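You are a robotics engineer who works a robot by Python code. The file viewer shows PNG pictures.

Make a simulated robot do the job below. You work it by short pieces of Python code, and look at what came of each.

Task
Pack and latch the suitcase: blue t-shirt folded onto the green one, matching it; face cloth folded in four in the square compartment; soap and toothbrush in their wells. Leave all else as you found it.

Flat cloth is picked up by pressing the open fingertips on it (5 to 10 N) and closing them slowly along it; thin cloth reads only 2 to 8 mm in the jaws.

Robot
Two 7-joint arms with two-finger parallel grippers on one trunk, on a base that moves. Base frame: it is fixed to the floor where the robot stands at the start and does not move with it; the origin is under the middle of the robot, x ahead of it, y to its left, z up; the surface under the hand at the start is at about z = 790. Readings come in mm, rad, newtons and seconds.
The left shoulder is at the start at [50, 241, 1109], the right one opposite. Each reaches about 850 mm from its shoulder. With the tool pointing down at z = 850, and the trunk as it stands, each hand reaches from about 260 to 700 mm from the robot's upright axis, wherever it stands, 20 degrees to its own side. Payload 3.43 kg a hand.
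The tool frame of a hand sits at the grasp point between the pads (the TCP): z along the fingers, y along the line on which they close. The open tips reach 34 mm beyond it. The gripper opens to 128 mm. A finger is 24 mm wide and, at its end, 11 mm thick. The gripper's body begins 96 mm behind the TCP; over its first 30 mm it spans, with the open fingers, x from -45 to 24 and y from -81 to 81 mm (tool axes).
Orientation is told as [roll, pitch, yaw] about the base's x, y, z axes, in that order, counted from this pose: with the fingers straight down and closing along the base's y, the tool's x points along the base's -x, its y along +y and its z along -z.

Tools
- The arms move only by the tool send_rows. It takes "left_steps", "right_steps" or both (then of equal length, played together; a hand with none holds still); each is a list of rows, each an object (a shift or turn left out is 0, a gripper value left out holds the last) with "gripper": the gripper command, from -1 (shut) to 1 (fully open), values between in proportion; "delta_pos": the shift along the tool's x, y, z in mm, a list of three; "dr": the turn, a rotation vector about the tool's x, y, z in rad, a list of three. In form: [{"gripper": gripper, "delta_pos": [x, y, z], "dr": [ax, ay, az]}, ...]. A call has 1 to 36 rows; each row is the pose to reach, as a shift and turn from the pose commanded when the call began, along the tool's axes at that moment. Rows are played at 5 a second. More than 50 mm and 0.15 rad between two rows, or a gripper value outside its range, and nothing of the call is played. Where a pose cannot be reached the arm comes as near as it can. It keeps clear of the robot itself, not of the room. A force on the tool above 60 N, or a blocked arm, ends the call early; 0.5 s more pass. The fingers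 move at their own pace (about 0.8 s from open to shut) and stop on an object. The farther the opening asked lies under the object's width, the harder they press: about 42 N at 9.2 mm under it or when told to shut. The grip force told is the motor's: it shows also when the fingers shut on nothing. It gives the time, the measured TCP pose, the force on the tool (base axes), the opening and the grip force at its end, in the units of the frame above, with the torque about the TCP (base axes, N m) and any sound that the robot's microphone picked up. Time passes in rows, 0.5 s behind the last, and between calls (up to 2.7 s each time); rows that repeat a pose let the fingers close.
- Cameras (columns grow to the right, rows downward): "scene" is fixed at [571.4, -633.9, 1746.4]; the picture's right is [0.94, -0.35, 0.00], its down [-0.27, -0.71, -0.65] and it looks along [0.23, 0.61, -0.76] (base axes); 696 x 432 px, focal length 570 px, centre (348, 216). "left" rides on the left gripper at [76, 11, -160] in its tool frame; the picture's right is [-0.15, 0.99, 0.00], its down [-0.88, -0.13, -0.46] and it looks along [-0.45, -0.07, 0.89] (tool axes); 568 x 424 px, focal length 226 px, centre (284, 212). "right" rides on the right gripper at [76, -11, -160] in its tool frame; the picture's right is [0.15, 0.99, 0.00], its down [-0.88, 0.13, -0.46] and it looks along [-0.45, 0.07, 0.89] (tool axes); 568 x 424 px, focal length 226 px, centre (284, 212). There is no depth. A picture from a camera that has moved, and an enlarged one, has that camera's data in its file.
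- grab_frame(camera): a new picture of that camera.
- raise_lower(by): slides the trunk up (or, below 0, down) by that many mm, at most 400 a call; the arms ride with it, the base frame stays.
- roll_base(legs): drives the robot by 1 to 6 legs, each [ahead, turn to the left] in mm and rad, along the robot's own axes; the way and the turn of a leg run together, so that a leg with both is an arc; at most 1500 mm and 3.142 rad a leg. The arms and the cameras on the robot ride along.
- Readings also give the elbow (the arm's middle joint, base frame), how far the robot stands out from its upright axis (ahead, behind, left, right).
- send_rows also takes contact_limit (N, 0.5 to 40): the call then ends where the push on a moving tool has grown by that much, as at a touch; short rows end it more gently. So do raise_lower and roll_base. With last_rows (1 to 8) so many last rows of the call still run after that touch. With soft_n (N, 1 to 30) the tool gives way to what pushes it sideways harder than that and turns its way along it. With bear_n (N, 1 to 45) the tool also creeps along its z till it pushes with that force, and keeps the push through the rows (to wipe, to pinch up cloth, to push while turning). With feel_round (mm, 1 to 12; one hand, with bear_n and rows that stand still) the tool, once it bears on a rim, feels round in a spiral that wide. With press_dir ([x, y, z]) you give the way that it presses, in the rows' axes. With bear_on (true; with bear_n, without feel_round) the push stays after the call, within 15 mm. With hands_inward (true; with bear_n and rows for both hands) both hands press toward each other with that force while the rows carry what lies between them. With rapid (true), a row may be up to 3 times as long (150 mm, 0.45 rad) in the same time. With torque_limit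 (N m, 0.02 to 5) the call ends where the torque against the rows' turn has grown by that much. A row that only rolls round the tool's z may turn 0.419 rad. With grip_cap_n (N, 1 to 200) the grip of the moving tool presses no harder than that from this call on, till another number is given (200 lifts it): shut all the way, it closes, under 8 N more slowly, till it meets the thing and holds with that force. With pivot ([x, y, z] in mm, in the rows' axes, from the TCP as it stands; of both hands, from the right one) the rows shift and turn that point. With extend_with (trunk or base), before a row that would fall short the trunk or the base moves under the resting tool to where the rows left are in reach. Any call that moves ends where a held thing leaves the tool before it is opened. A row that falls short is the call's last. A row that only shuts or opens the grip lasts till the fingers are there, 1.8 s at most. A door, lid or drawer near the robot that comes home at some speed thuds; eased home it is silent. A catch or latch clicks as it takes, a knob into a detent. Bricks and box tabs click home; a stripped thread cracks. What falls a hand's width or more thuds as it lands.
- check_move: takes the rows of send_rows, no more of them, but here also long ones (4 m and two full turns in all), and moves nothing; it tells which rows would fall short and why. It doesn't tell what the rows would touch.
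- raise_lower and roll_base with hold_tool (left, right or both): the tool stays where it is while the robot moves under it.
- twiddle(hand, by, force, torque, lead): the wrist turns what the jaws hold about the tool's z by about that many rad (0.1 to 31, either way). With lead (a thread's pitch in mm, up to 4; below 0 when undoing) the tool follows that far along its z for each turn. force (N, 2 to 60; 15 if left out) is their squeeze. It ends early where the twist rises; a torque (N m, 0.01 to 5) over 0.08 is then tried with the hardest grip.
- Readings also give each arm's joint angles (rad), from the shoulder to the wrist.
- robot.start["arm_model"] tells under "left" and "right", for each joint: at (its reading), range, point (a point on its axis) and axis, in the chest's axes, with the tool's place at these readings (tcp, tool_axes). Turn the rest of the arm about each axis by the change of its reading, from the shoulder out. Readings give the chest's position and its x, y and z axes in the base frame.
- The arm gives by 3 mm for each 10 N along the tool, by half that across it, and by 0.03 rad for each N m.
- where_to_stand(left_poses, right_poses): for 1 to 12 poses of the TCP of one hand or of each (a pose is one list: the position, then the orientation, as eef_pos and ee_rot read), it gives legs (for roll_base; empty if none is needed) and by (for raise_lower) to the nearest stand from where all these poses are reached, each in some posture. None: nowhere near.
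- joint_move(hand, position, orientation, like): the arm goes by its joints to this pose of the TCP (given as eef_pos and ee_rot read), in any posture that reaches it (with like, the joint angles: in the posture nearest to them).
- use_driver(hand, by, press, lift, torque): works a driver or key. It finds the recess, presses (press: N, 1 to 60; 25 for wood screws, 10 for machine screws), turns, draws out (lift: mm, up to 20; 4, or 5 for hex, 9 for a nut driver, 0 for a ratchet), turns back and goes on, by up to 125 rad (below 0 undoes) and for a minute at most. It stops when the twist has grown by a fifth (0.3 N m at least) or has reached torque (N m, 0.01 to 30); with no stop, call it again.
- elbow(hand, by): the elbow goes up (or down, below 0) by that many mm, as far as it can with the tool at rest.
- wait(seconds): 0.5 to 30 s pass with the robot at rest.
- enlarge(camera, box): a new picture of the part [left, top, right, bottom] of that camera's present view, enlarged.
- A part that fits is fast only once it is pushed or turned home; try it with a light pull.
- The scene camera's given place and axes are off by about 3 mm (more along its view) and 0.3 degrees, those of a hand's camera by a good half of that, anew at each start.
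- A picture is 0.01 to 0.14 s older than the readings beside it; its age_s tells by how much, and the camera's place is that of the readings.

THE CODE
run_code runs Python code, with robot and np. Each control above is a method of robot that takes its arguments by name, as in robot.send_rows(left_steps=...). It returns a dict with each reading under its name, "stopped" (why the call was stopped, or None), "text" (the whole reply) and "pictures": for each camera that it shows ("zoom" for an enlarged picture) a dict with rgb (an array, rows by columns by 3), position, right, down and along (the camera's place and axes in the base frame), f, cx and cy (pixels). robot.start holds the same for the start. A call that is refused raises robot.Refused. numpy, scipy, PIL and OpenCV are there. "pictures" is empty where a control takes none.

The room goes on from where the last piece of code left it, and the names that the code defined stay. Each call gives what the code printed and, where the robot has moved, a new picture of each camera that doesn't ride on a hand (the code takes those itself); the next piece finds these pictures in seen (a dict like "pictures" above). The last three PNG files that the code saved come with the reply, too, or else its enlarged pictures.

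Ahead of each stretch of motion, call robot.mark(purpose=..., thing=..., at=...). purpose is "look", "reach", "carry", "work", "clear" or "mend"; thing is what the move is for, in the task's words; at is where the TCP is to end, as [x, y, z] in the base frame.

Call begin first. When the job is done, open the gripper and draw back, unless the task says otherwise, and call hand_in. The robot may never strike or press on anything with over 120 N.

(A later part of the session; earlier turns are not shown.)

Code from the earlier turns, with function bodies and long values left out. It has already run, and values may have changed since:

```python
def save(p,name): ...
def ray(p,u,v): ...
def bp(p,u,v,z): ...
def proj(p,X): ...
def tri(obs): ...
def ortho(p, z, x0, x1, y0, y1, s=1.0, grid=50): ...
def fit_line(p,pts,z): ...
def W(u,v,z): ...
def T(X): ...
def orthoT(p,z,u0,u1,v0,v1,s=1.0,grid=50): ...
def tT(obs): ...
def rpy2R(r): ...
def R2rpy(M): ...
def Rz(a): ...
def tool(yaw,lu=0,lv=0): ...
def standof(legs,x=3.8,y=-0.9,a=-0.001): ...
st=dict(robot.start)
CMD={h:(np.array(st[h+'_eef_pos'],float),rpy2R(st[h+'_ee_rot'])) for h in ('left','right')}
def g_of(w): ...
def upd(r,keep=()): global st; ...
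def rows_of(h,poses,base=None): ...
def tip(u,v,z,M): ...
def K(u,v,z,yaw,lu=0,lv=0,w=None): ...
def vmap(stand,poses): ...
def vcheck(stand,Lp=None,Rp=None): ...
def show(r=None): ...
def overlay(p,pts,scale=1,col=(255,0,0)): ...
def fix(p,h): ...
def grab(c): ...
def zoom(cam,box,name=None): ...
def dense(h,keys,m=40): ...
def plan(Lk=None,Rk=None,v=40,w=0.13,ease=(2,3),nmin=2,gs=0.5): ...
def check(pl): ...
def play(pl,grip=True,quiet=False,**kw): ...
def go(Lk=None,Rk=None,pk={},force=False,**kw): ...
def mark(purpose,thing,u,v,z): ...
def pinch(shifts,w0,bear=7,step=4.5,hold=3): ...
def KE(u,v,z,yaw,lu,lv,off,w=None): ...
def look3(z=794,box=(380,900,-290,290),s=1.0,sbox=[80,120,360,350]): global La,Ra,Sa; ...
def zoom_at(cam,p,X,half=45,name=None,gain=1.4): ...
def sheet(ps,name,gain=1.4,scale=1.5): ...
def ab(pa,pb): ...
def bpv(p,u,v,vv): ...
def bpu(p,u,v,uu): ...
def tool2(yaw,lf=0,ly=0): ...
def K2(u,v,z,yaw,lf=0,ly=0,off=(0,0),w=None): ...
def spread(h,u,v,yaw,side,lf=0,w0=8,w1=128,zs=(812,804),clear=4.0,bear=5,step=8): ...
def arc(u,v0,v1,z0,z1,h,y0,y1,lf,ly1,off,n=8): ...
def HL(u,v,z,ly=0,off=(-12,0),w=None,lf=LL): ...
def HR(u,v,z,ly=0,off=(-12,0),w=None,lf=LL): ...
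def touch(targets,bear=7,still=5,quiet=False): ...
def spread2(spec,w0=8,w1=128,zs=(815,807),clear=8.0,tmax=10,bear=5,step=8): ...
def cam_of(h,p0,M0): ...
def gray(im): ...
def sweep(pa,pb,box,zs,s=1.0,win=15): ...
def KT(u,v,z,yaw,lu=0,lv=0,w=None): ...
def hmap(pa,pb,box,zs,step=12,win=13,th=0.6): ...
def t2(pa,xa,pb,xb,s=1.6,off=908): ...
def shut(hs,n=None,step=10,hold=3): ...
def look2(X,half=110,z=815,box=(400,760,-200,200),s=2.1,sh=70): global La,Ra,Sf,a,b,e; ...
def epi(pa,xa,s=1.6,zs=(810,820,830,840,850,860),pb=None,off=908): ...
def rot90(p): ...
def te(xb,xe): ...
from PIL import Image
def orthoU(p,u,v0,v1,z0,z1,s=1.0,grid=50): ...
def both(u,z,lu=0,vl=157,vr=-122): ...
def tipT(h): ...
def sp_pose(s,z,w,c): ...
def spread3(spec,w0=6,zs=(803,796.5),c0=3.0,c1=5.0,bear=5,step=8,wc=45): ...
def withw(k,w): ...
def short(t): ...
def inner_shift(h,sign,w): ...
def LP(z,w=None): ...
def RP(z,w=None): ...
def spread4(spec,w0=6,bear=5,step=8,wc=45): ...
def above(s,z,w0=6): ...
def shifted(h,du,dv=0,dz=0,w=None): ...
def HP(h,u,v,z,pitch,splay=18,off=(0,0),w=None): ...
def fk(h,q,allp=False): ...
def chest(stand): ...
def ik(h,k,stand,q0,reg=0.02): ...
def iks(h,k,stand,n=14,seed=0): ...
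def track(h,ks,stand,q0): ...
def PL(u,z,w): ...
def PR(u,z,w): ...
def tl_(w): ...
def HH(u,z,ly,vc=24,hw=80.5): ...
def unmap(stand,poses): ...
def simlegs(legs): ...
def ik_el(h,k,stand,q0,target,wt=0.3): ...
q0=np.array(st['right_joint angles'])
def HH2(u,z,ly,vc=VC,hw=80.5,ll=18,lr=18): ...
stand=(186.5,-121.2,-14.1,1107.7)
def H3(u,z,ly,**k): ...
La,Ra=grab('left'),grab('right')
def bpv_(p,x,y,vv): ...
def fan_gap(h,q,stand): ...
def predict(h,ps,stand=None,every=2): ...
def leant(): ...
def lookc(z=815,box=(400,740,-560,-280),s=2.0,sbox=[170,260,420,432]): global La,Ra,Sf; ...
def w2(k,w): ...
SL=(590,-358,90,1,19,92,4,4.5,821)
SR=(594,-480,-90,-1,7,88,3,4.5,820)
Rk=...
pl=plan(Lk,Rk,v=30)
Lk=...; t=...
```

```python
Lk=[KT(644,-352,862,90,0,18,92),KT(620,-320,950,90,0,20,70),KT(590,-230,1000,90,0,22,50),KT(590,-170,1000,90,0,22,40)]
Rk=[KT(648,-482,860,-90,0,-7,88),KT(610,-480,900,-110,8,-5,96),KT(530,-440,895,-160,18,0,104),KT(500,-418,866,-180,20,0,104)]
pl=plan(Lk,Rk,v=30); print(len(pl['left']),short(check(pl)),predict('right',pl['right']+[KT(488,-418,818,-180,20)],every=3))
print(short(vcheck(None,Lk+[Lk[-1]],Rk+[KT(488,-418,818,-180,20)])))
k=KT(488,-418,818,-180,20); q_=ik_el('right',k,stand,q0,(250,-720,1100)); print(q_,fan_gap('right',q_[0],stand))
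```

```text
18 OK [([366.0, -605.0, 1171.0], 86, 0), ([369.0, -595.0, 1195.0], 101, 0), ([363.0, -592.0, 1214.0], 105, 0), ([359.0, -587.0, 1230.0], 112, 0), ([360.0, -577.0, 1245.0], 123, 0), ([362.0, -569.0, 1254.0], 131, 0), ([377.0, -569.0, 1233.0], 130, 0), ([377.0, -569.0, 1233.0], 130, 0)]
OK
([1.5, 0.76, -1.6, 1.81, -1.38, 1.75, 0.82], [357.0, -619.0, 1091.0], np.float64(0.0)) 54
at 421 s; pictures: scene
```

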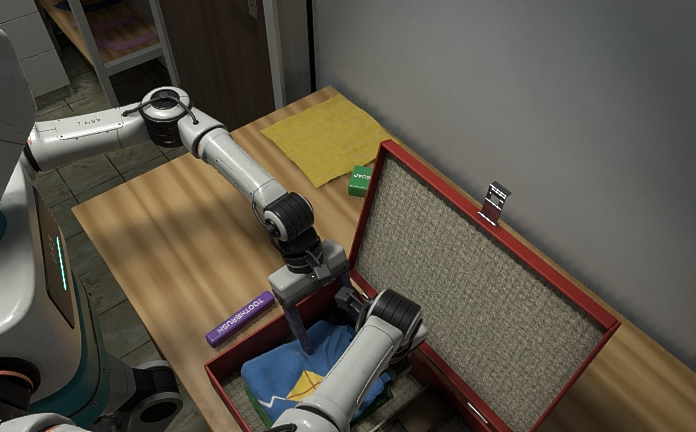

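```python
play(pl); leant()
touch({'right':[KT(489,-418,z,-180,20) for z in (850,835,824,819)]},bear=5,still=3)
go(None,[KT(500,-420,865,-180,18,0,104),KT(540,-440,960,-175,12,0,70),KT(560,-450,1000,-170,8,0,50)],pk=dict(v=30)); leant()
lookc(z=828,box=(400,740,-720,-280),s=1.4)
```

```text
t 425.2 stopped None base [ 186.7 -121.2] -14.1 chest z 1107.9
  left tip [ 589.2 -169.9  997.3] z [0.01, -0.38, -0.93] y [-1.0, -0.0, -0.01] w 39.5 gf 0.0 F [ 0.9  0.6 -0.5] elb [ 569.6  222.4 1170. ] q [1.8, 0.7, -1.37, 1.98, -1.28, 1.42, 0.01]
  right tip [ 501.4 -417.8  863.8] z [-0.34, 0.0, -0.94] y [0.0, -1.0, -0.0] w 103.9 gf 0.1 F [-0.7  0.1  0.7] elb [ 364.5 -584.5 1222. ] q [2.07, 0.61, -2.21, 1.75, -0.99, 1.46, 0.64]
[]
not yet pressing [('right', [-0.4, -1.2, 2.6])]
t 428.4 stopped None base [ 186.7 -121.2] -14.1 chest z 1107.9
  left tip [ 589.2 -170.   997.4] z [0.01, -0.38, -0.93] y [-1.0, -0.0, -0.01] w 39.5 gf 0.1 F [ 0.9  0.6 -0.5] elb [ 569.6  222.4 1170. ] q [1.8, 0.7, -1.37, 1.98, -1.28, 1.42, 0.01]
  right tip [ 493.4 -417.7  824.8] z [-0.34, 0.0, -0.94] y [0.0, -1.0, -0.0] w 103.9 gf 0.0 F [ 0.  -1.2  2.7] elb [ 370.  -587.3 1205. ] q [2.0, 0.62, -2.24, 1.78, -1.05, 1.38, 0.66]
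  > left_mean force: [0.73, 0.93, -0.48]
  > right_mean force: [-0.17, -1.14, 2.81]
9 rows; every row is in reach
t 431.2 stopped None base [ 186.7 -121.2] -14.1 chest z 1107.7
  left tip [ 589.  -170.1  997.3] z [0.01, -0.38, -0.93] y [-1.0, -0.0, -0.01] w 39.5 gf 0.2 F [ 1.   1.2 -0.5] elb [ 569.6  222.4 1170. ] q [1.8, 0.7, -1.37, 1.98, -1.27, 1.42, 0.01]
  right tip [ 559.8 -449.6  999.3] z [-0.13, -0.01, -0.99] y [0.17, -0.99, -0.02] w 49.7 gf 0.1 F [-0.2  0.4  0.1] elb [ 332.1 -590.9 1255. ] q [2.22, 0.67, -2.0, 1.58, -1.01, 1.7, 0.38]
[]
at 431 s; pictures: scene, z2.png, o3.png, o2.png
```

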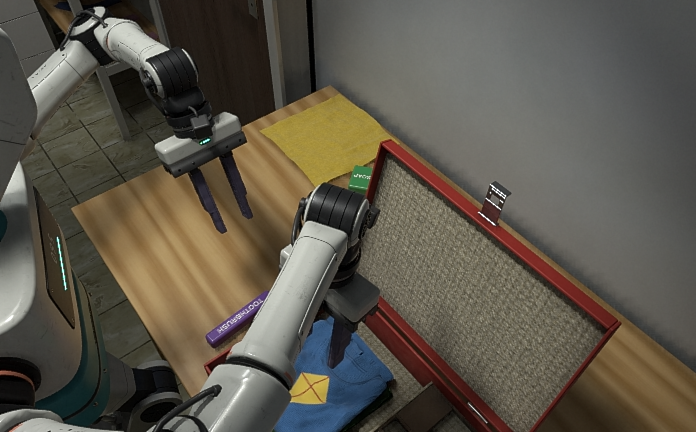

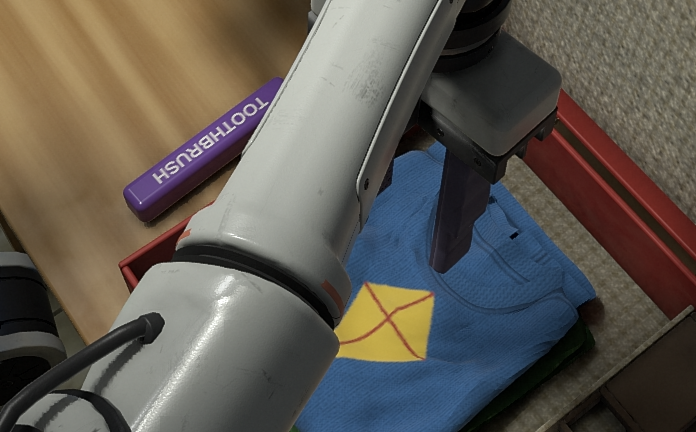

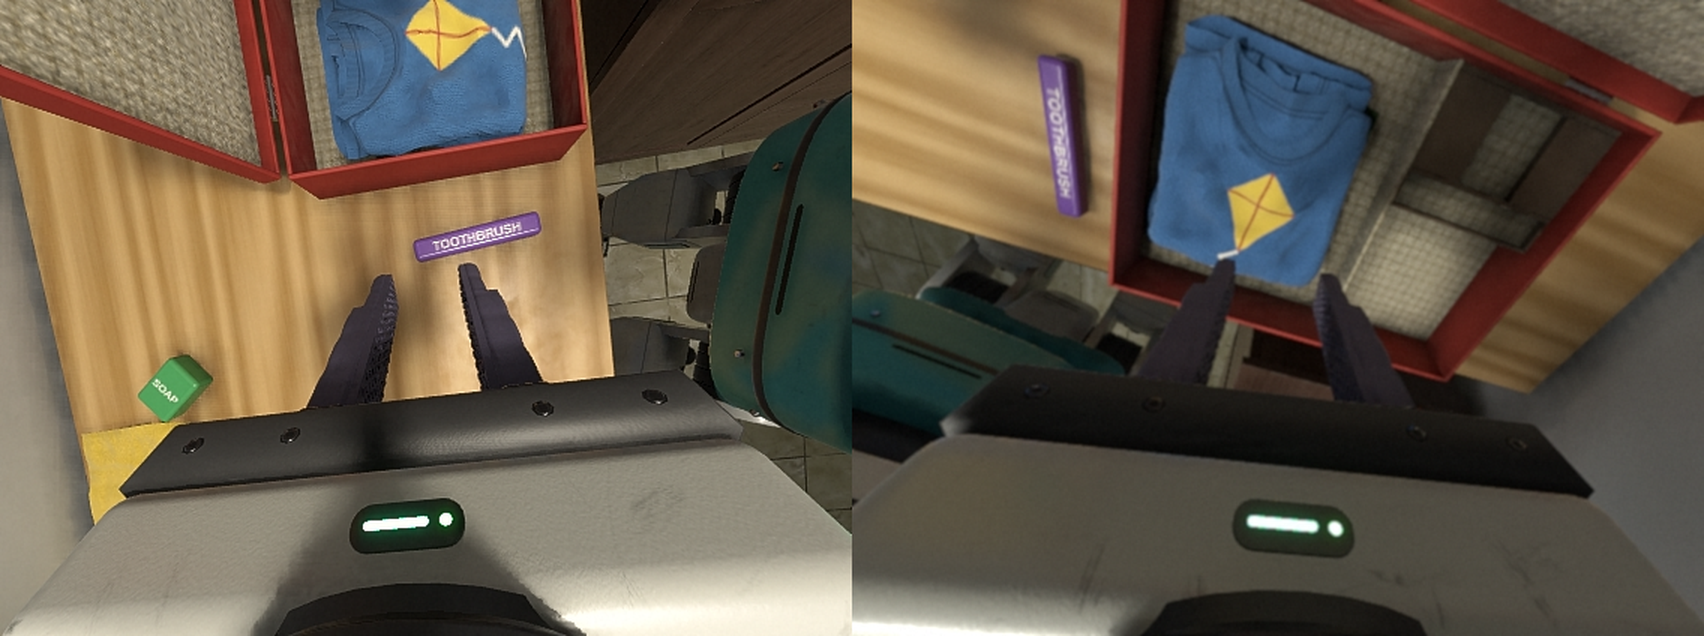

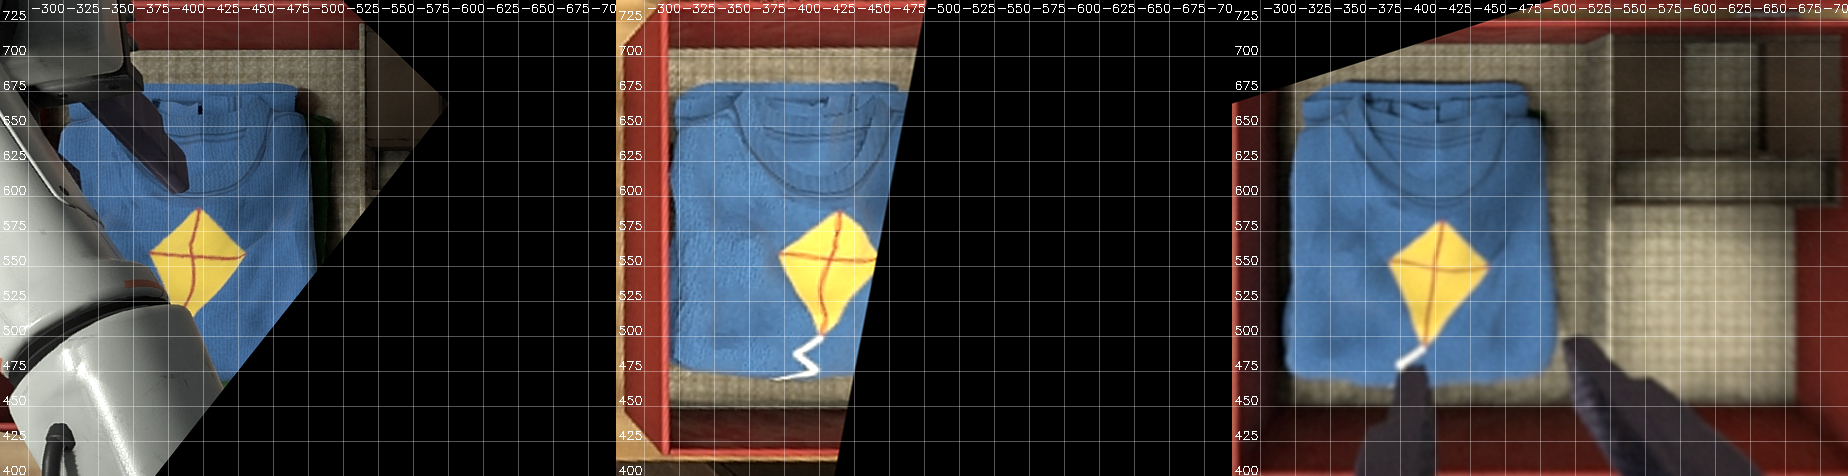

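```python
RcA=zoom('right',[320,20,560,260]); LtA=zoom('left',[250,110,390,210]); LsA=zoom('left',[70,215,170,295]); ScA=zoom('scene',[380,360,500,432]); RtA=zoom('right',[70,20,230,160])
RfullA,LfullA=Ra,La
sheet([RcA],'z1.png',1.9,2.2); sheet([ScA],'z2.png',2.6,2); sheet([LtA,LsA],'z3.png',1.1,1.6)
print(T(RcA['position']),RcA['rgb'].shape,ScA['rgb'].shape)
```

```text
[ 657.9 -423.9 1180.9] (424, 568, 3) (432, 696, 3)
at 431 s; pictures: z1.png, z2.png, z3.png
```

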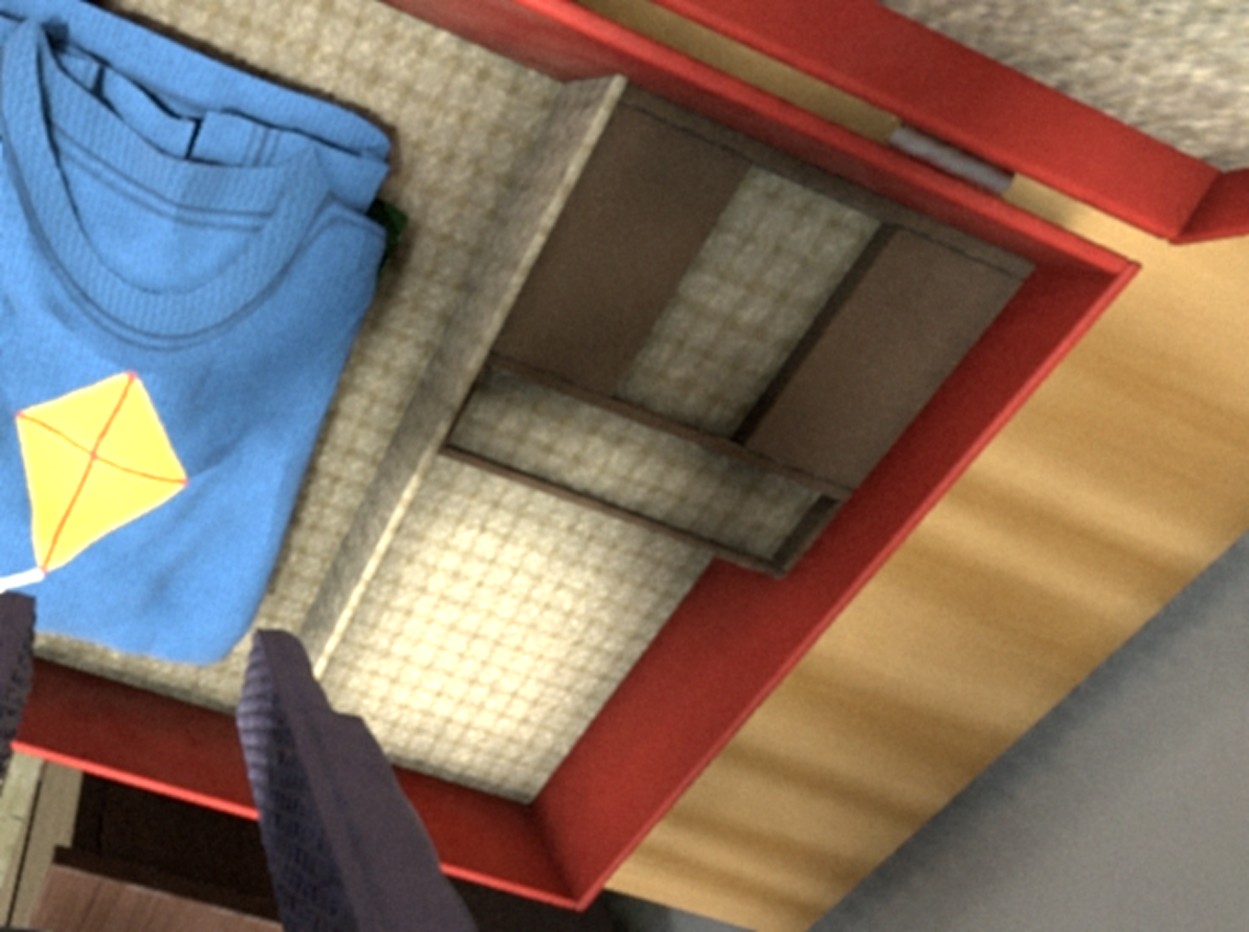

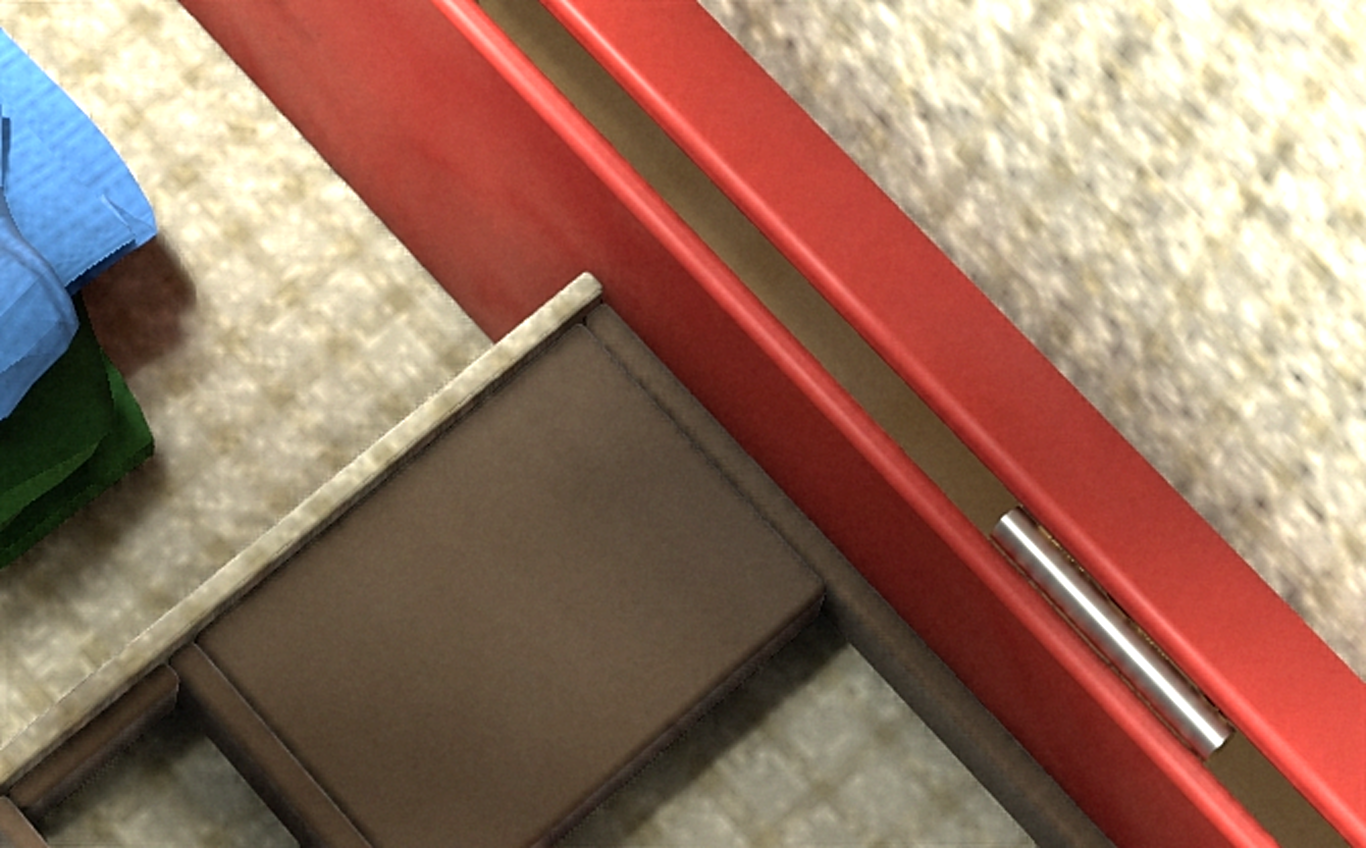

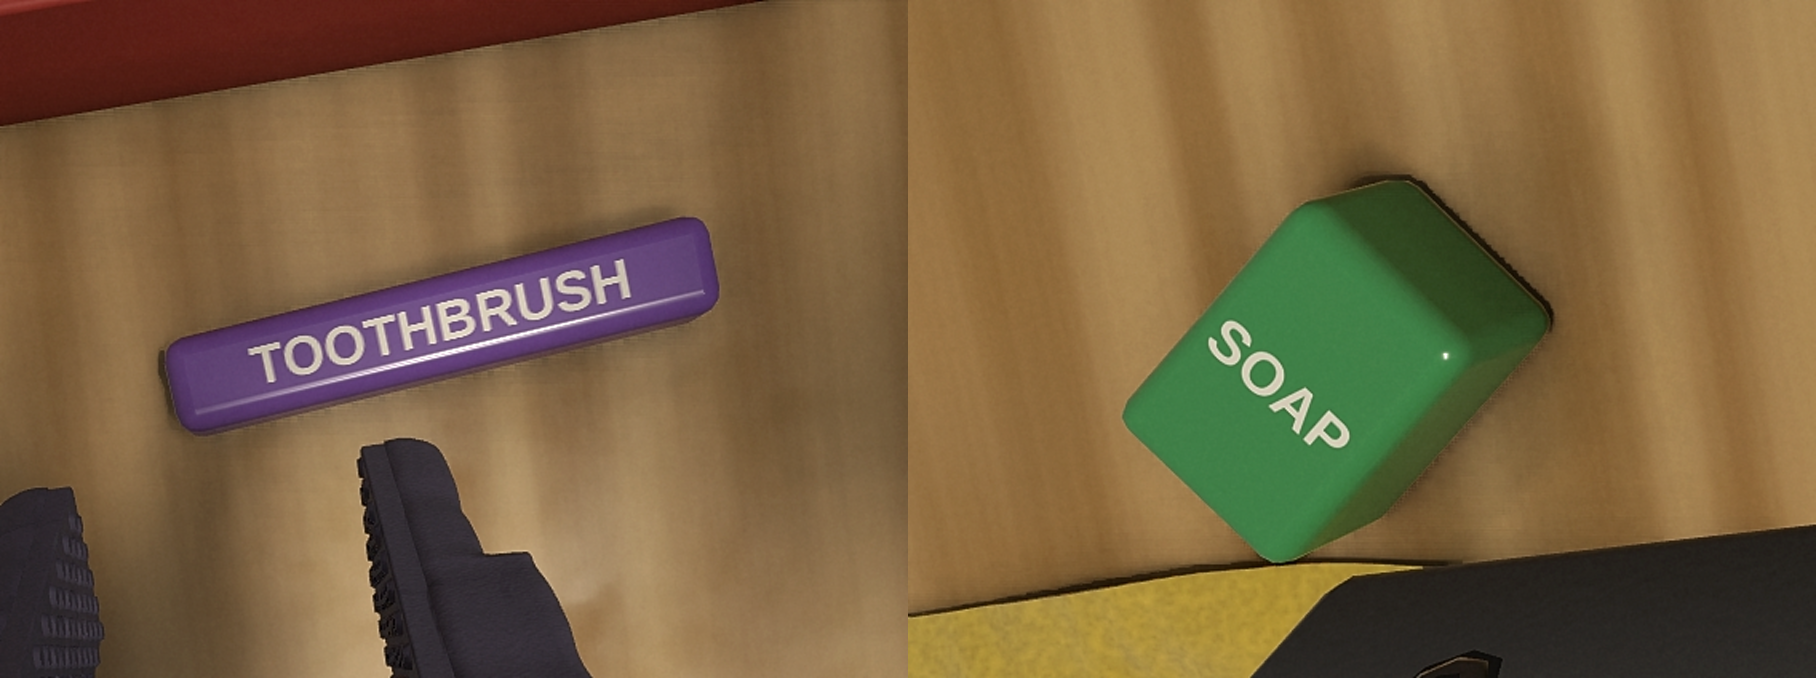

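```python
r_=lambda x,y:(RcA,x/2.2,y/2.2); s_=lambda x,y:(ScA,x*696/1366,y*432/848)
print('divider far end',tT([r_(618,77),s_(590,280)]))
print('block far right corner',tT([r_(753,165),s_(823,585)]))
print('block near left',tT([r_(492,354),s_(198,642)]))
print('slot near left',tT([r_(443,452),s_(5,797)]))
print('hinge L end',tT([r_(897,132),s_(1005,518)]),'R end',tT([r_(1010,184),s_(1222,745)]))
for zt in (828,832,836):
    print(zt)
    for nm,(x,y) in dict(soap_fl=(753,165),soap_fr=(898,226),soap_nr=(743,443),soap_nl=(617,396),slot_fl=(494,366),slot_fr=(836,497),slot_nr=(780,570),slot_nl=(447,444),tray_nr=(780,578),tray_fr=(1034,266)).items(): print('  ',nm,T(bp(RcA,x/2.2,y/2.2,zt))[:2],end='')
    print()
for nm,(x,y,z) in dict(rim_fr=(1138,265,868),rim_nr=(582,906,868),floor_nr=(531,802,795),floor_nr2=(531,802,800),floor_div=(562,81,795)).items(): print(nm,T(bp(RcA,x/2.2,y/2.2,z)))
```

```text
divider far end (array([ 713.7, -542.2,  846.8]), [array([ 2.2, -2.2]), array([-4.9,  1.8])])
block far right corner (array([ 708.3, -595.4,  845.4]), [array([ 2.6, -2.2]), array([-5.4,  2.3])])
block near left (array([ 633.7, -547. ,  847. ]), [array([ 1.1, -0.8]), array([-3.3,  0.4])])
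slot near left (array([ 598.2, -547.1,  848.1]), [array([ 0.7, -0.5]), array([-2.4,  0. ])])
hinge L end (array([ 722.1, -610.9,  877.5]), [array([ 2.8, -2.4]), array([-4.8,  2.6])]) R end (array([ 722.5, -650.8,  876.2]), [array([ 3.2, -2.4]), array([-5.1,  3. ])])
828
   soap_fl [ 709.2 -603.5]   soap_fr [ 710.  -660.8]   soap_nr [ 634.  -660.7]   soap_nl [ 633.4 -605.1]   slot_fl [ 628.1 -556.3]   slot_fr [ 628.2 -709. ]   slot_nr [ 595.7 -710. ]   slot_nl [ 597.2 -554.1]   tray_nr [ 592.8 -712.5]   tray_fr [ 714.9 -713.1]
832
   soap_fl [ 708.7 -601.5]   soap_fr [ 709.5 -658.1]   soap_nr [ 634.2 -658. ]   soap_nl [ 633.7 -603.1]   slot_fl [ 628.4 -554.8]   slot_fr [ 628.5 -705.8]   slot_nr [ 596.4 -706.7]   slot_nl [ 597.9 -552.6]   tray_nr [ 593.5 -709.2]   tray_fr [ 714.3 -709.8]
836
   soap_fl [ 708.1 -599.4]   soap_fr [ 708.9 -655.4]   soap_nr [ 634.5 -655.3]   soap_nl [ 634. -601.]   slot_fl [ 628.7 -553.3]   slot_fr [ 628.9 -702.6]   slot_nr [ 597.1 -703.5]   slot_nl [ 598.6 -551.1]   tray_nr [ 594.2 -705.9]   tray_fr [ 713.6 -706.5]
rim_fr [ 718.3 -709.1  868. ]
rim_nr [ 429.7 -709.6  868. ]
floor_nr [ 434.9 -705.1  795. ]
floor_nr2 [ 437.8 -701.5  800. ]
floor_div [ 713.8 -542.3  795. ]
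at 431 s; pictures: none, as the robot has not moved
```

```python
Fc=zoom('scene',[245,80,405,200]); 
Image.fromarray(orthoT(Fc,793,820,1140,-140,270,2.4,25)).save('o2.png')
for legs in ([[-130,0.2],[30,0.85],[75,0],[76,-0.8]],[[-125,0.25],[45,0.8],[62,0],[76,-0.8]]):
    print([simlegs(legs[:i]) for i in range(1,5)])
```

```text
[(58, -102, np.float64(-2.6)), (85, -92, np.float64(46.1)), (137, -38, np.float64(46.1)), (205, -8, np.float64(0.2))]
[(63, -106, np.float64(0.2)), (103, -89, np.float64(46.1)), (146, -44, np.float64(46.1)), (214, -15, np.float64(0.2))]
at 431 s; pictures: o2.png
```

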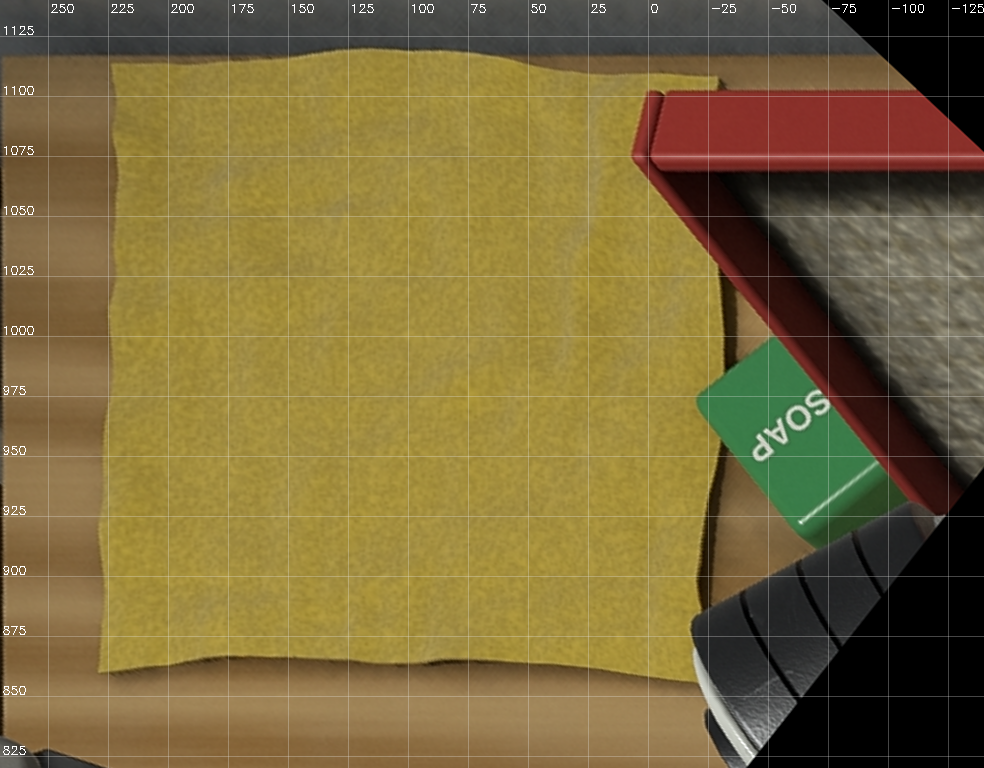

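```python
mark('reach','face cloth',868,100,800)
r=robot.roll_base(legs=[[-130,0.2],[30,0.85],[77,0],[77,-0.8]]); upd(r); show(); leant()
def FL(u,v,z,dy,lf,ly=0,w=None,yo=0): return K2(u,v,z,90+dy,lf,ly,(-12,yo),w)
def FR(u,v,z,dy,lf,ly=0,w=None,yo=0): return K2(u,v,z,-90-dy,lf,-ly,(-12,yo),w)
for dy,lf in ((0,18),(10,18),(18,18),(25,20)):
    print(dy,lf,np.round(T(FL(0,0,0,dy,lf)[1][:,2]),2),short(vcheck(None,[FL(800,200,900,dy,lf),FL(868,212,860,dy,lf),FL(868,212,790,dy,lf,2)],[FR(720,-60,950,dy,lf),FR(865,-13,860,dy,lf),FR(865,-13,790,dy,lf,2)])))
```

```text
t 437.5 stopped None base [203.5 -10.9] -0.6 chest z 1107.1
  left tip [606.6  39.3 997. ] z [0.1, -0.36, -0.93] y [-0.97, -0.24, -0.01] w 39.5 gf 0.2 F [ 1.2  1.6 -0.8] elb [ 494.7  415.3 1173. ] q [1.83, 0.7, -1.4, 1.98, -1.26, 1.41, 0.0]
  right tip [ 642.8 -239.3  999. ] z [-0.13, -0.04, -0.99] y [0.4, -0.92, -0.02] w 49.7 gf 0.1 F [ 1.  -0.2  1. ] elb [ 454.6 -430.6 1254. ] q [2.22, 0.67, -2.0, 1.58, -1.01, 1.7, 0.39]
[]
0 18 [-0.  -0.3 -0.9] left hand would fall short: row 2 (row 2: joint 4 at its end (1 is at the shoulder); short by 7.0 mm and 0.0 rad; another posture of the arm reaches the last pose; with extend_with the robot looks for a place from which the rows a
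10 18 [ 0.1 -0.3 -0.9] right hand would fall short: row 2, 3 (row 2: the arm is stretched; short by 17.0 mm and 0.0 rad; no clear posture reaches the last pose from here; it does with the base 100.0 mm ahead and 0.0 to the left; it does with the tool tu
18 18 [ 0.1 -0.3 -0.9] right hand would fall short: row 2 (row 2: the arm is stretched; short by 6.0 mm and 0.0 rad; another posture of the arm reaches the last pose; with extend_with the robot looks for a place from which the rows are in reach)
25 20 [ 0.1 -0.3 -0.9] OK
at 438 s; pictures: scene
```

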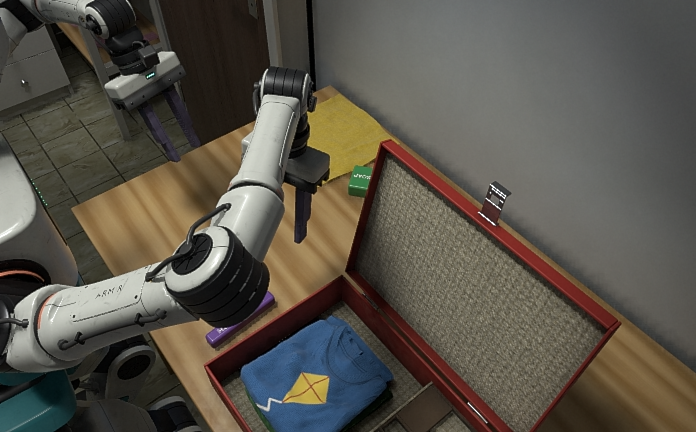

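```python
Lk=[KT(730,150,940,102,-4,20,36),FL(862,205,850,25,20,3,33)]
Rk=[KT(730,-110,960,-135,-3,-12,40),FR(858,-5,850,25,20,3,33)]
go(Lk,Rk)
La,Ra=grab('left'),grab('right')
a=zoom_at('left',La,W(875,190,792),80); b=zoom_at('right',Ra,W(875,0,792),80); sheet([a,b],'z1.png',1.2,1.6)
Image.fromarray(np.hstack([orthoT(a,792,820,940,130,260,5,25),orthoT(b,792,820,940,-70,60,5,25)])).save('o2.png')
RsB=zoom_at('right',Ra,W(950,-85,810),55); sheet([RsB],'z2.png',1.2,1.6)
```

```text
12 rows; every row is in reach
t 440.4 stopped None base [203.6 -10.9] -0.6 chest z 1112.4
  left tip [866.8 194.5 854.4] z [0.19, -0.29, -0.94] y [-0.9, -0.44, -0.05] w 33.6 gf 0.0 F [ 0.6  1.3 -0.7] elb [ 530.7  370.2 1101. ] q [1.52, 0.53, -1.48, 0.92, -1.45, 1.31, -0.75]
  right tip [862.3   4.8 853.5] z [0.19, 0.29, -0.94] y [0.9, -0.43, 0.05] w 34.6 gf 0.1 F [-0.2 -1.1  0.9] elb [ 559.  -235.1 1130. ] q [1.64, 0.01, -1.82, 0.67, -1.2, 1.15, -0.52]
at 440 s; pictures: scene, z1.png, o2.png, z2.png
```

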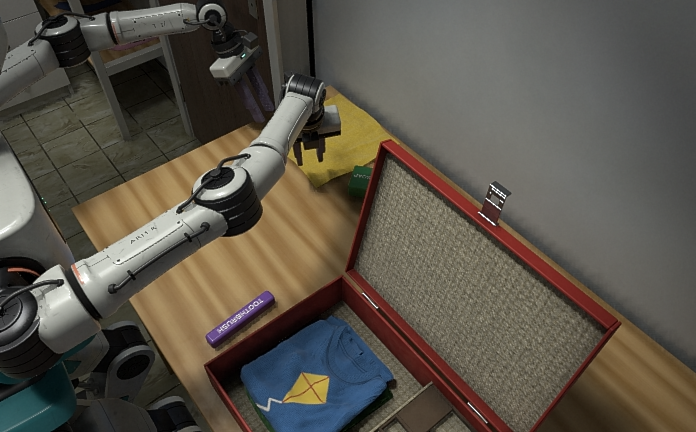

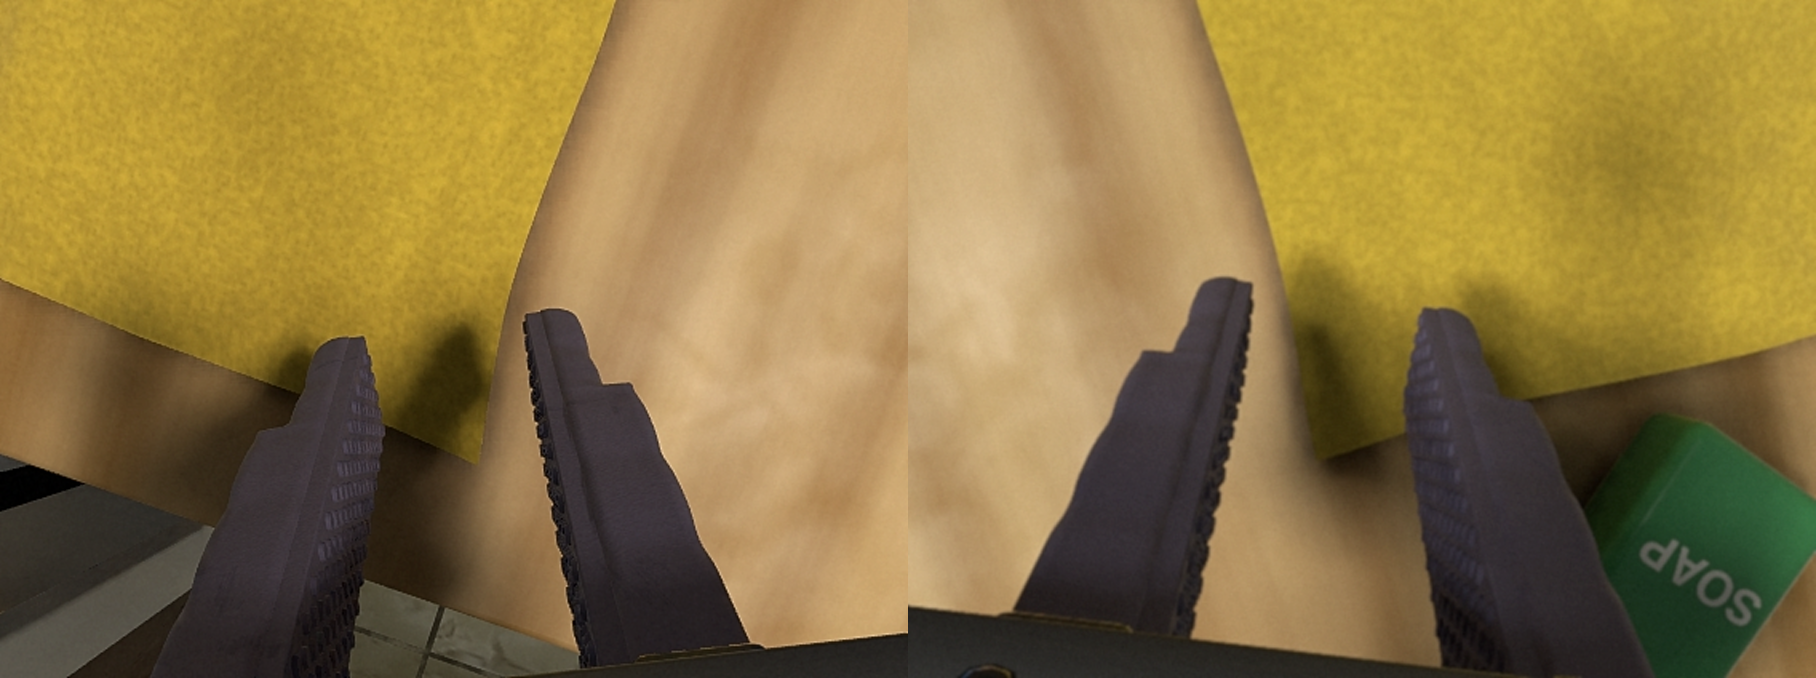

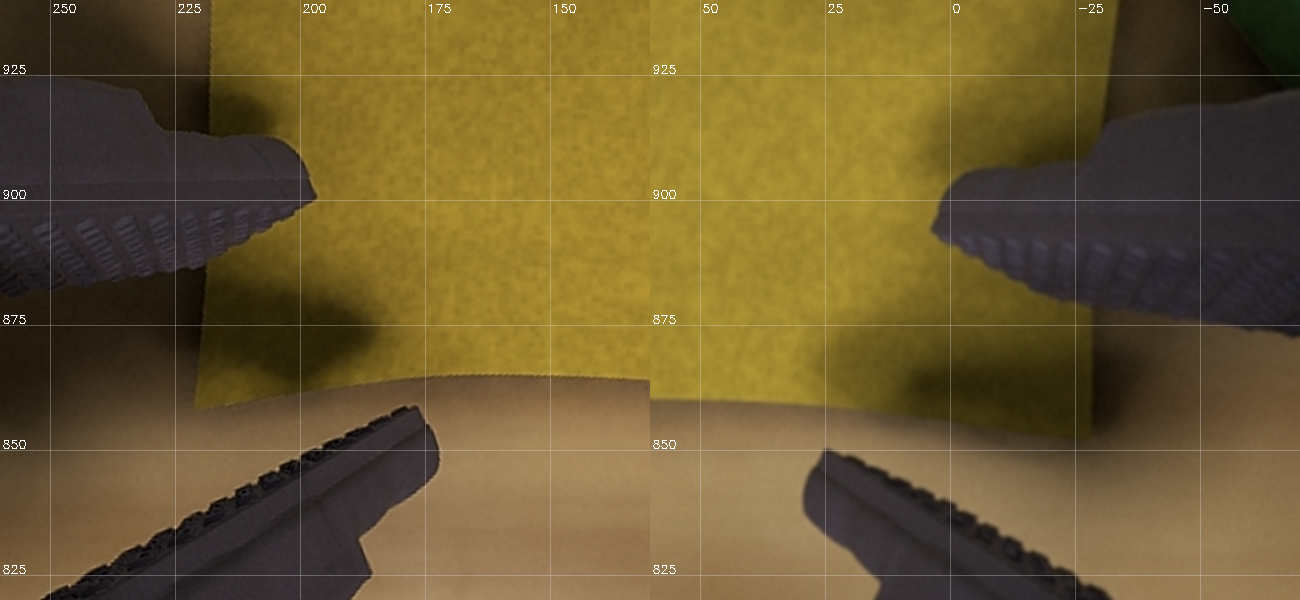

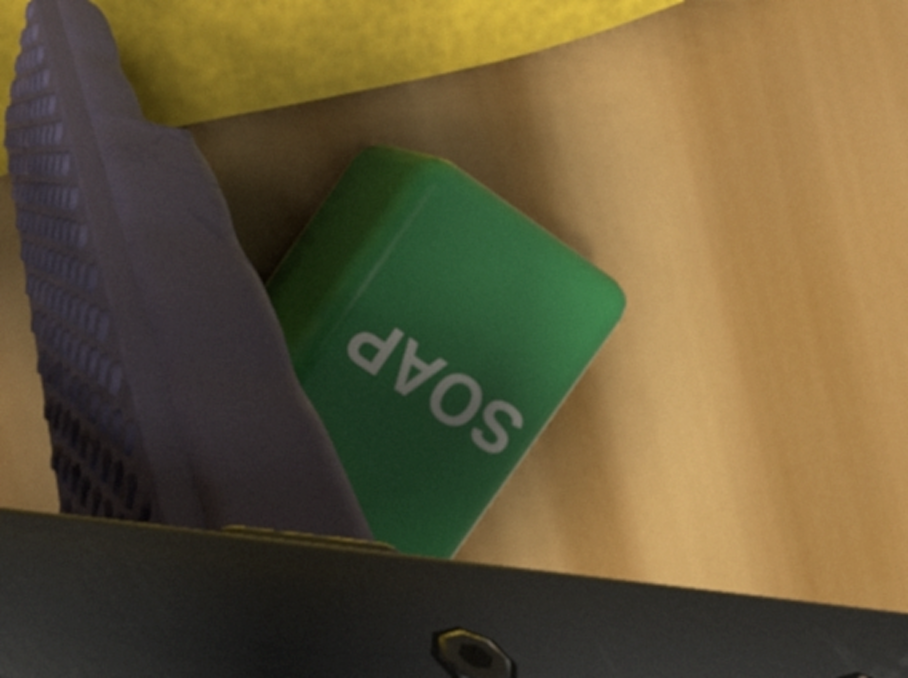

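```python
go([FL(871,201,810,25,20,2,33)],[FR(865,-6,810,25,20,2,33)],pk=dict(v=22))
touch({'left':[FL(871,201,z,25,20,2) for z in (799,791.5)],'right':[FR(865,-6,z,25,20,2) for z in (799,791.5)]},bear=7,still=4)
a=zoom('left',[190,110,390,260]); b=zoom('right',[190,110,390,260]); sheet([a,b],'z1.png',1.3,1.6)
for h,sg in (('left',-1),('right',1)):
    p,M=CMD[h]; w=st[h+'_gripper_width']; print(h,'inner',T(p+M@[-12,sg*w/2,34]),'outer',T(p+M@[-12,-sg*w/2,34]))
```

```text
5 rows; every row is in reach
t 441.7 stopped None base [203.6 -10.9] -0.6 chest z 1112.5
  left tip [876.2 190.6 814.3] z [0.18, -0.3, -0.94] y [-0.9, -0.43, -0.03] w 33.6 gf 0.2 F [-0.   0.6 -0.9] elb [ 538.8  349.7 1082. ] q [1.46, 0.46, -1.48, 0.78, -1.44, 1.27, -0.84]
  right tip [869.5   4.3 813.6] z [0.18, 0.3, -0.94] y [0.9, -0.44, 0.03] w 34.6 gf 0.0 F [-0.3 -1.7  2.8] elb [ 557.8 -215.8 1102. ] q [1.55, -0.05, -1.81, 0.52, -1.2, 1.13, -0.62]
not yet pressing [('left', [-1.5, 2.4, 6.7]), ('right', [-1.1, -1.2, 1.0])]
t 444.4 stopped None base [203.6 -10.9] -0.6 chest z 1112.5
  left tip [877.7 189.6 793. ] z [0.18, -0.3, -0.94] y [-0.9, -0.43, -0.04] w 33.2 gf 0.1 F [-0.2  2.8  6.2] elb [ 540.2  344.1 1071. ] q [1.42, 0.44, -1.48, 0.75, -1.44, 1.23, -0.86]
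  right tip [870.2   5.2 794.8] z [0.18, 0.3, -0.94] y [0.9, -0.44, 0.03] w 34.6 gf 0.0 F [-0.5 -2.3  6. ] elb [ 556.8 -209.2 1090. ] q [1.52, -0.08, -1.81, 0.47, -1.2, 1.1, -0.65]
  > left_mean force: [-1.28, 2.56, 6.27]
  > right_mean force: [-0.24, -1.7, 3.68]
left inner [887.9 207.  789.5] outer [858.  192.7 788.3]
right inner [880.9 -12.5 791.3] outer [849.8   2.6 790.1]
at 444 s; pictures: scene, z1.png
```

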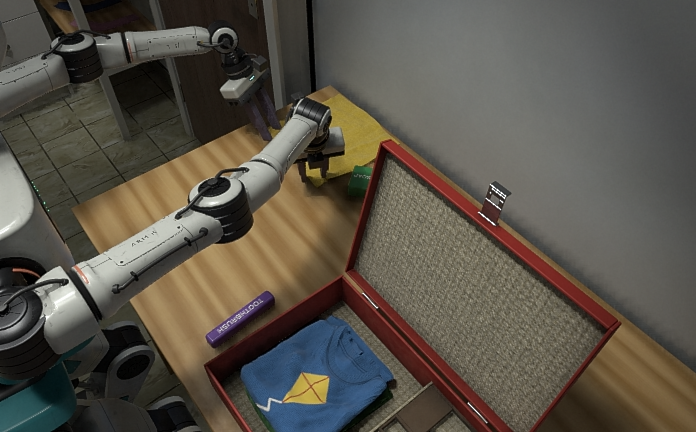

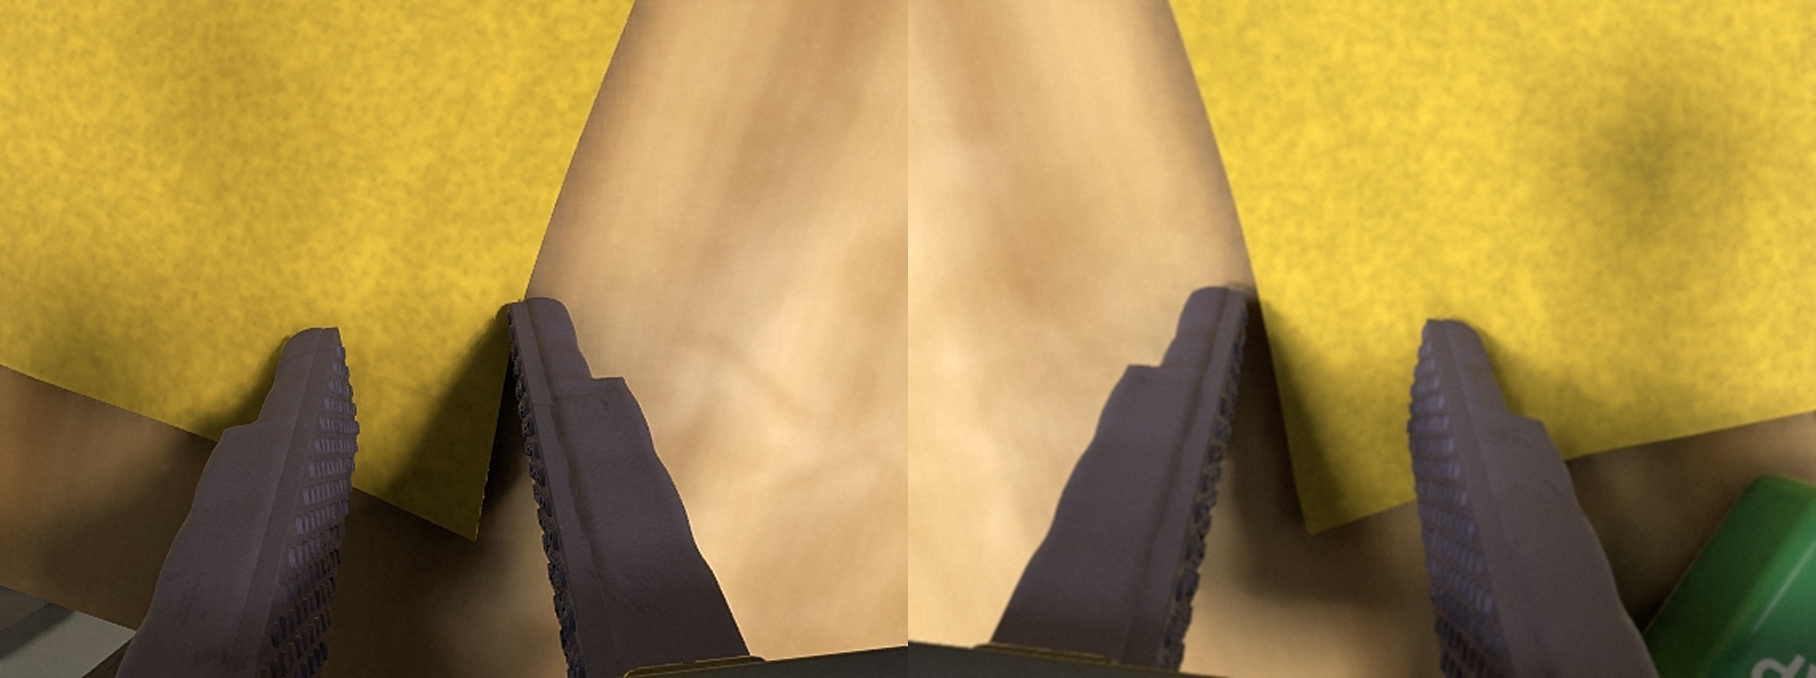

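```python
pinch({'left':inner_shift('left',-1,30),'right':inner_shift('right',1,30)},33)
a=zoom('left',[190,110,390,260]); b=zoom('right',[190,110,390,260]); sheet([a,b],'z1.png',1.3,1.6)
```

```text
t 446.5 stopped None base [203.6 -10.9] -0.6 chest z 1112.5
  left tip [888.5 191.2 793.4] z [0.18, -0.3, -0.94] y [-0.9, -0.43, -0.03] w 3.1 gf 7.0 F [-2.5 -2.2  6. ] elb [ 547.1  323.  1072. ] q [1.43, 0.37, -1.46, 0.6, -1.42, 1.25, -0.95]
  right tip [879.3   2.4 795.5] z [0.18, 0.31, -0.94] y [0.9, -0.43, 0.03] w 2.1 gf 42.0 F [-1.   2.6  7.9] elb [ 548.  -170.7 1081. ] q [1.48, -0.2, -1.77, 0.18, -1.17, 1.17, -0.81]
  > right hand out of reach, approached as far as the arm can: row 8 (row 8: the arm is stretched; short by 1.0 mm and 0.0 rad)
at 447 s; pictures: scene, z1.png
```

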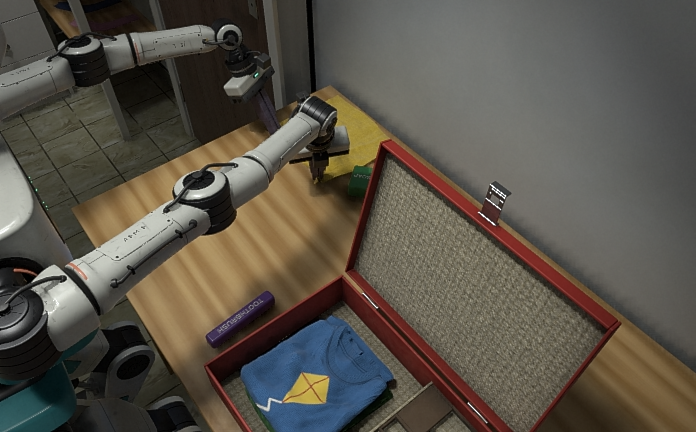

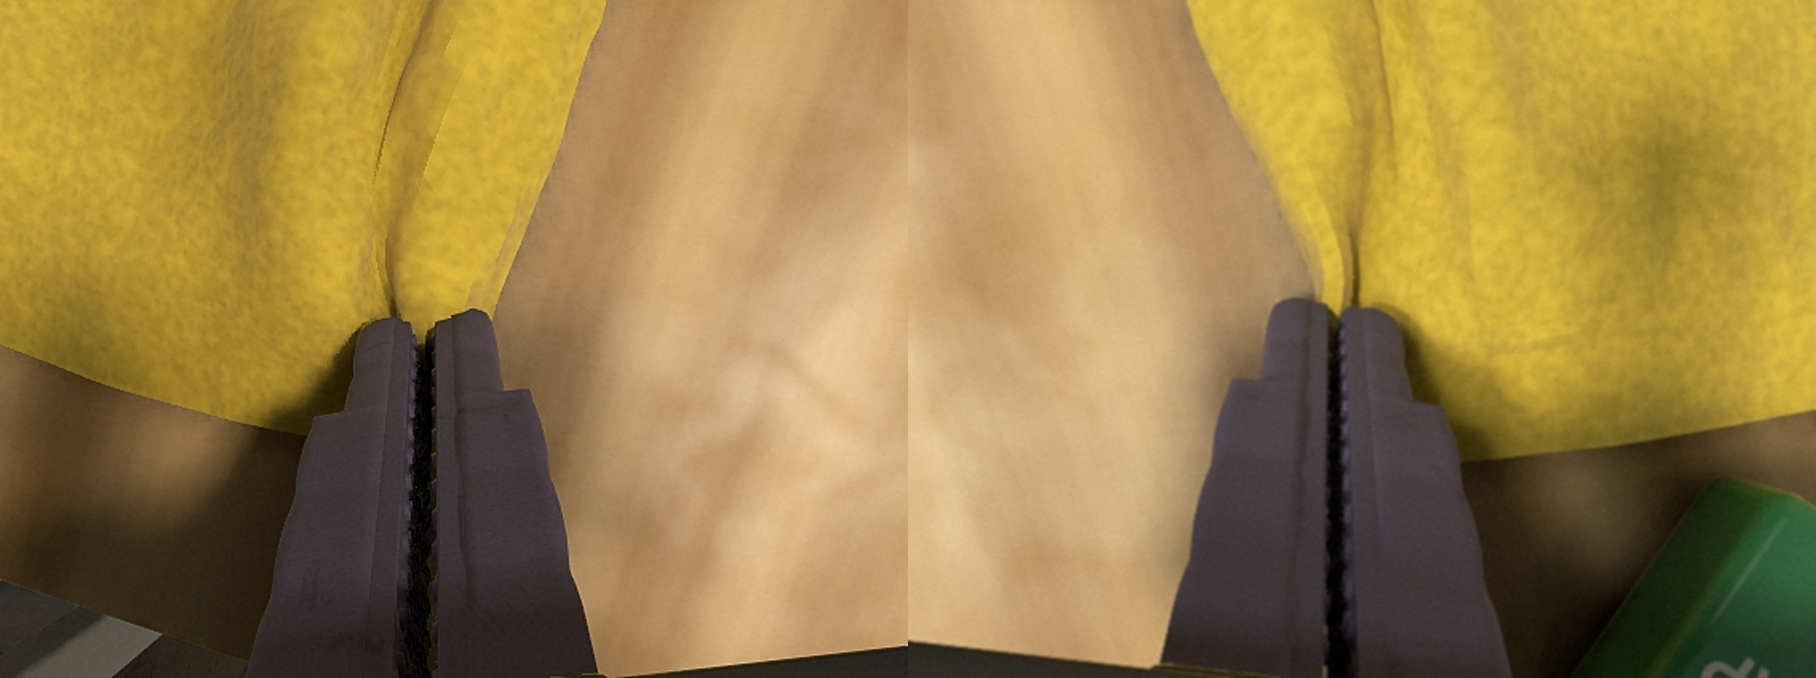

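```python
for h in CMD:
    p,M=CMD[h]; print(h,T(p+M@[-12,0,34]))
mark('work','face cloth',545,97,805)
Lk=[FL(865,203,803,22,20,6),FL(780,204,805,8,18,8),FL(548,205,805,0,16,4)]
Rk=[FR(856,-9,803,22,20,6),FR(772,-10,805,8,18,8),FR(541,-11,805,0,16,4)]
go(Lk,Rk,pk=dict(v=26))
look3(z=793,box=(480,860,-80,280),s=1.7,sbox=[130,100,370,300])
```

```text
left [883.8 201.4 789.3]
right [874.6  -7.8 791.3]
16 rows; every row is in reach
t 450.2 stopped None base [203.6 -10.9] -0.6 chest z 1111.6
  left tip [548.9 192.6 803.6] z [0.07, -0.27, -0.96] y [-1.0, -0.02, -0.07] w 2.8 gf 4.9 F [ 0.4 -3.  -0.5] elb [ 369.7  520.3 1091. ] q [1.39, 1.25, -1.57, 2.31, -1.66, 1.2, -0.5]
  right tip [543.2   1.3 805.2] z [0.07, 0.27, -0.96] y [1.0, -0.02, 0.07] w 1.8 gf 42.6 F [0.1 2.8 1.7] elb [ 535.2 -349.2 1182. ] q [1.84, 0.38, -2.0, 2.13, -1.65, 0.9, 0.19]
at 450 s; pictures: scene, z1.png, o2.png, o3.png
```

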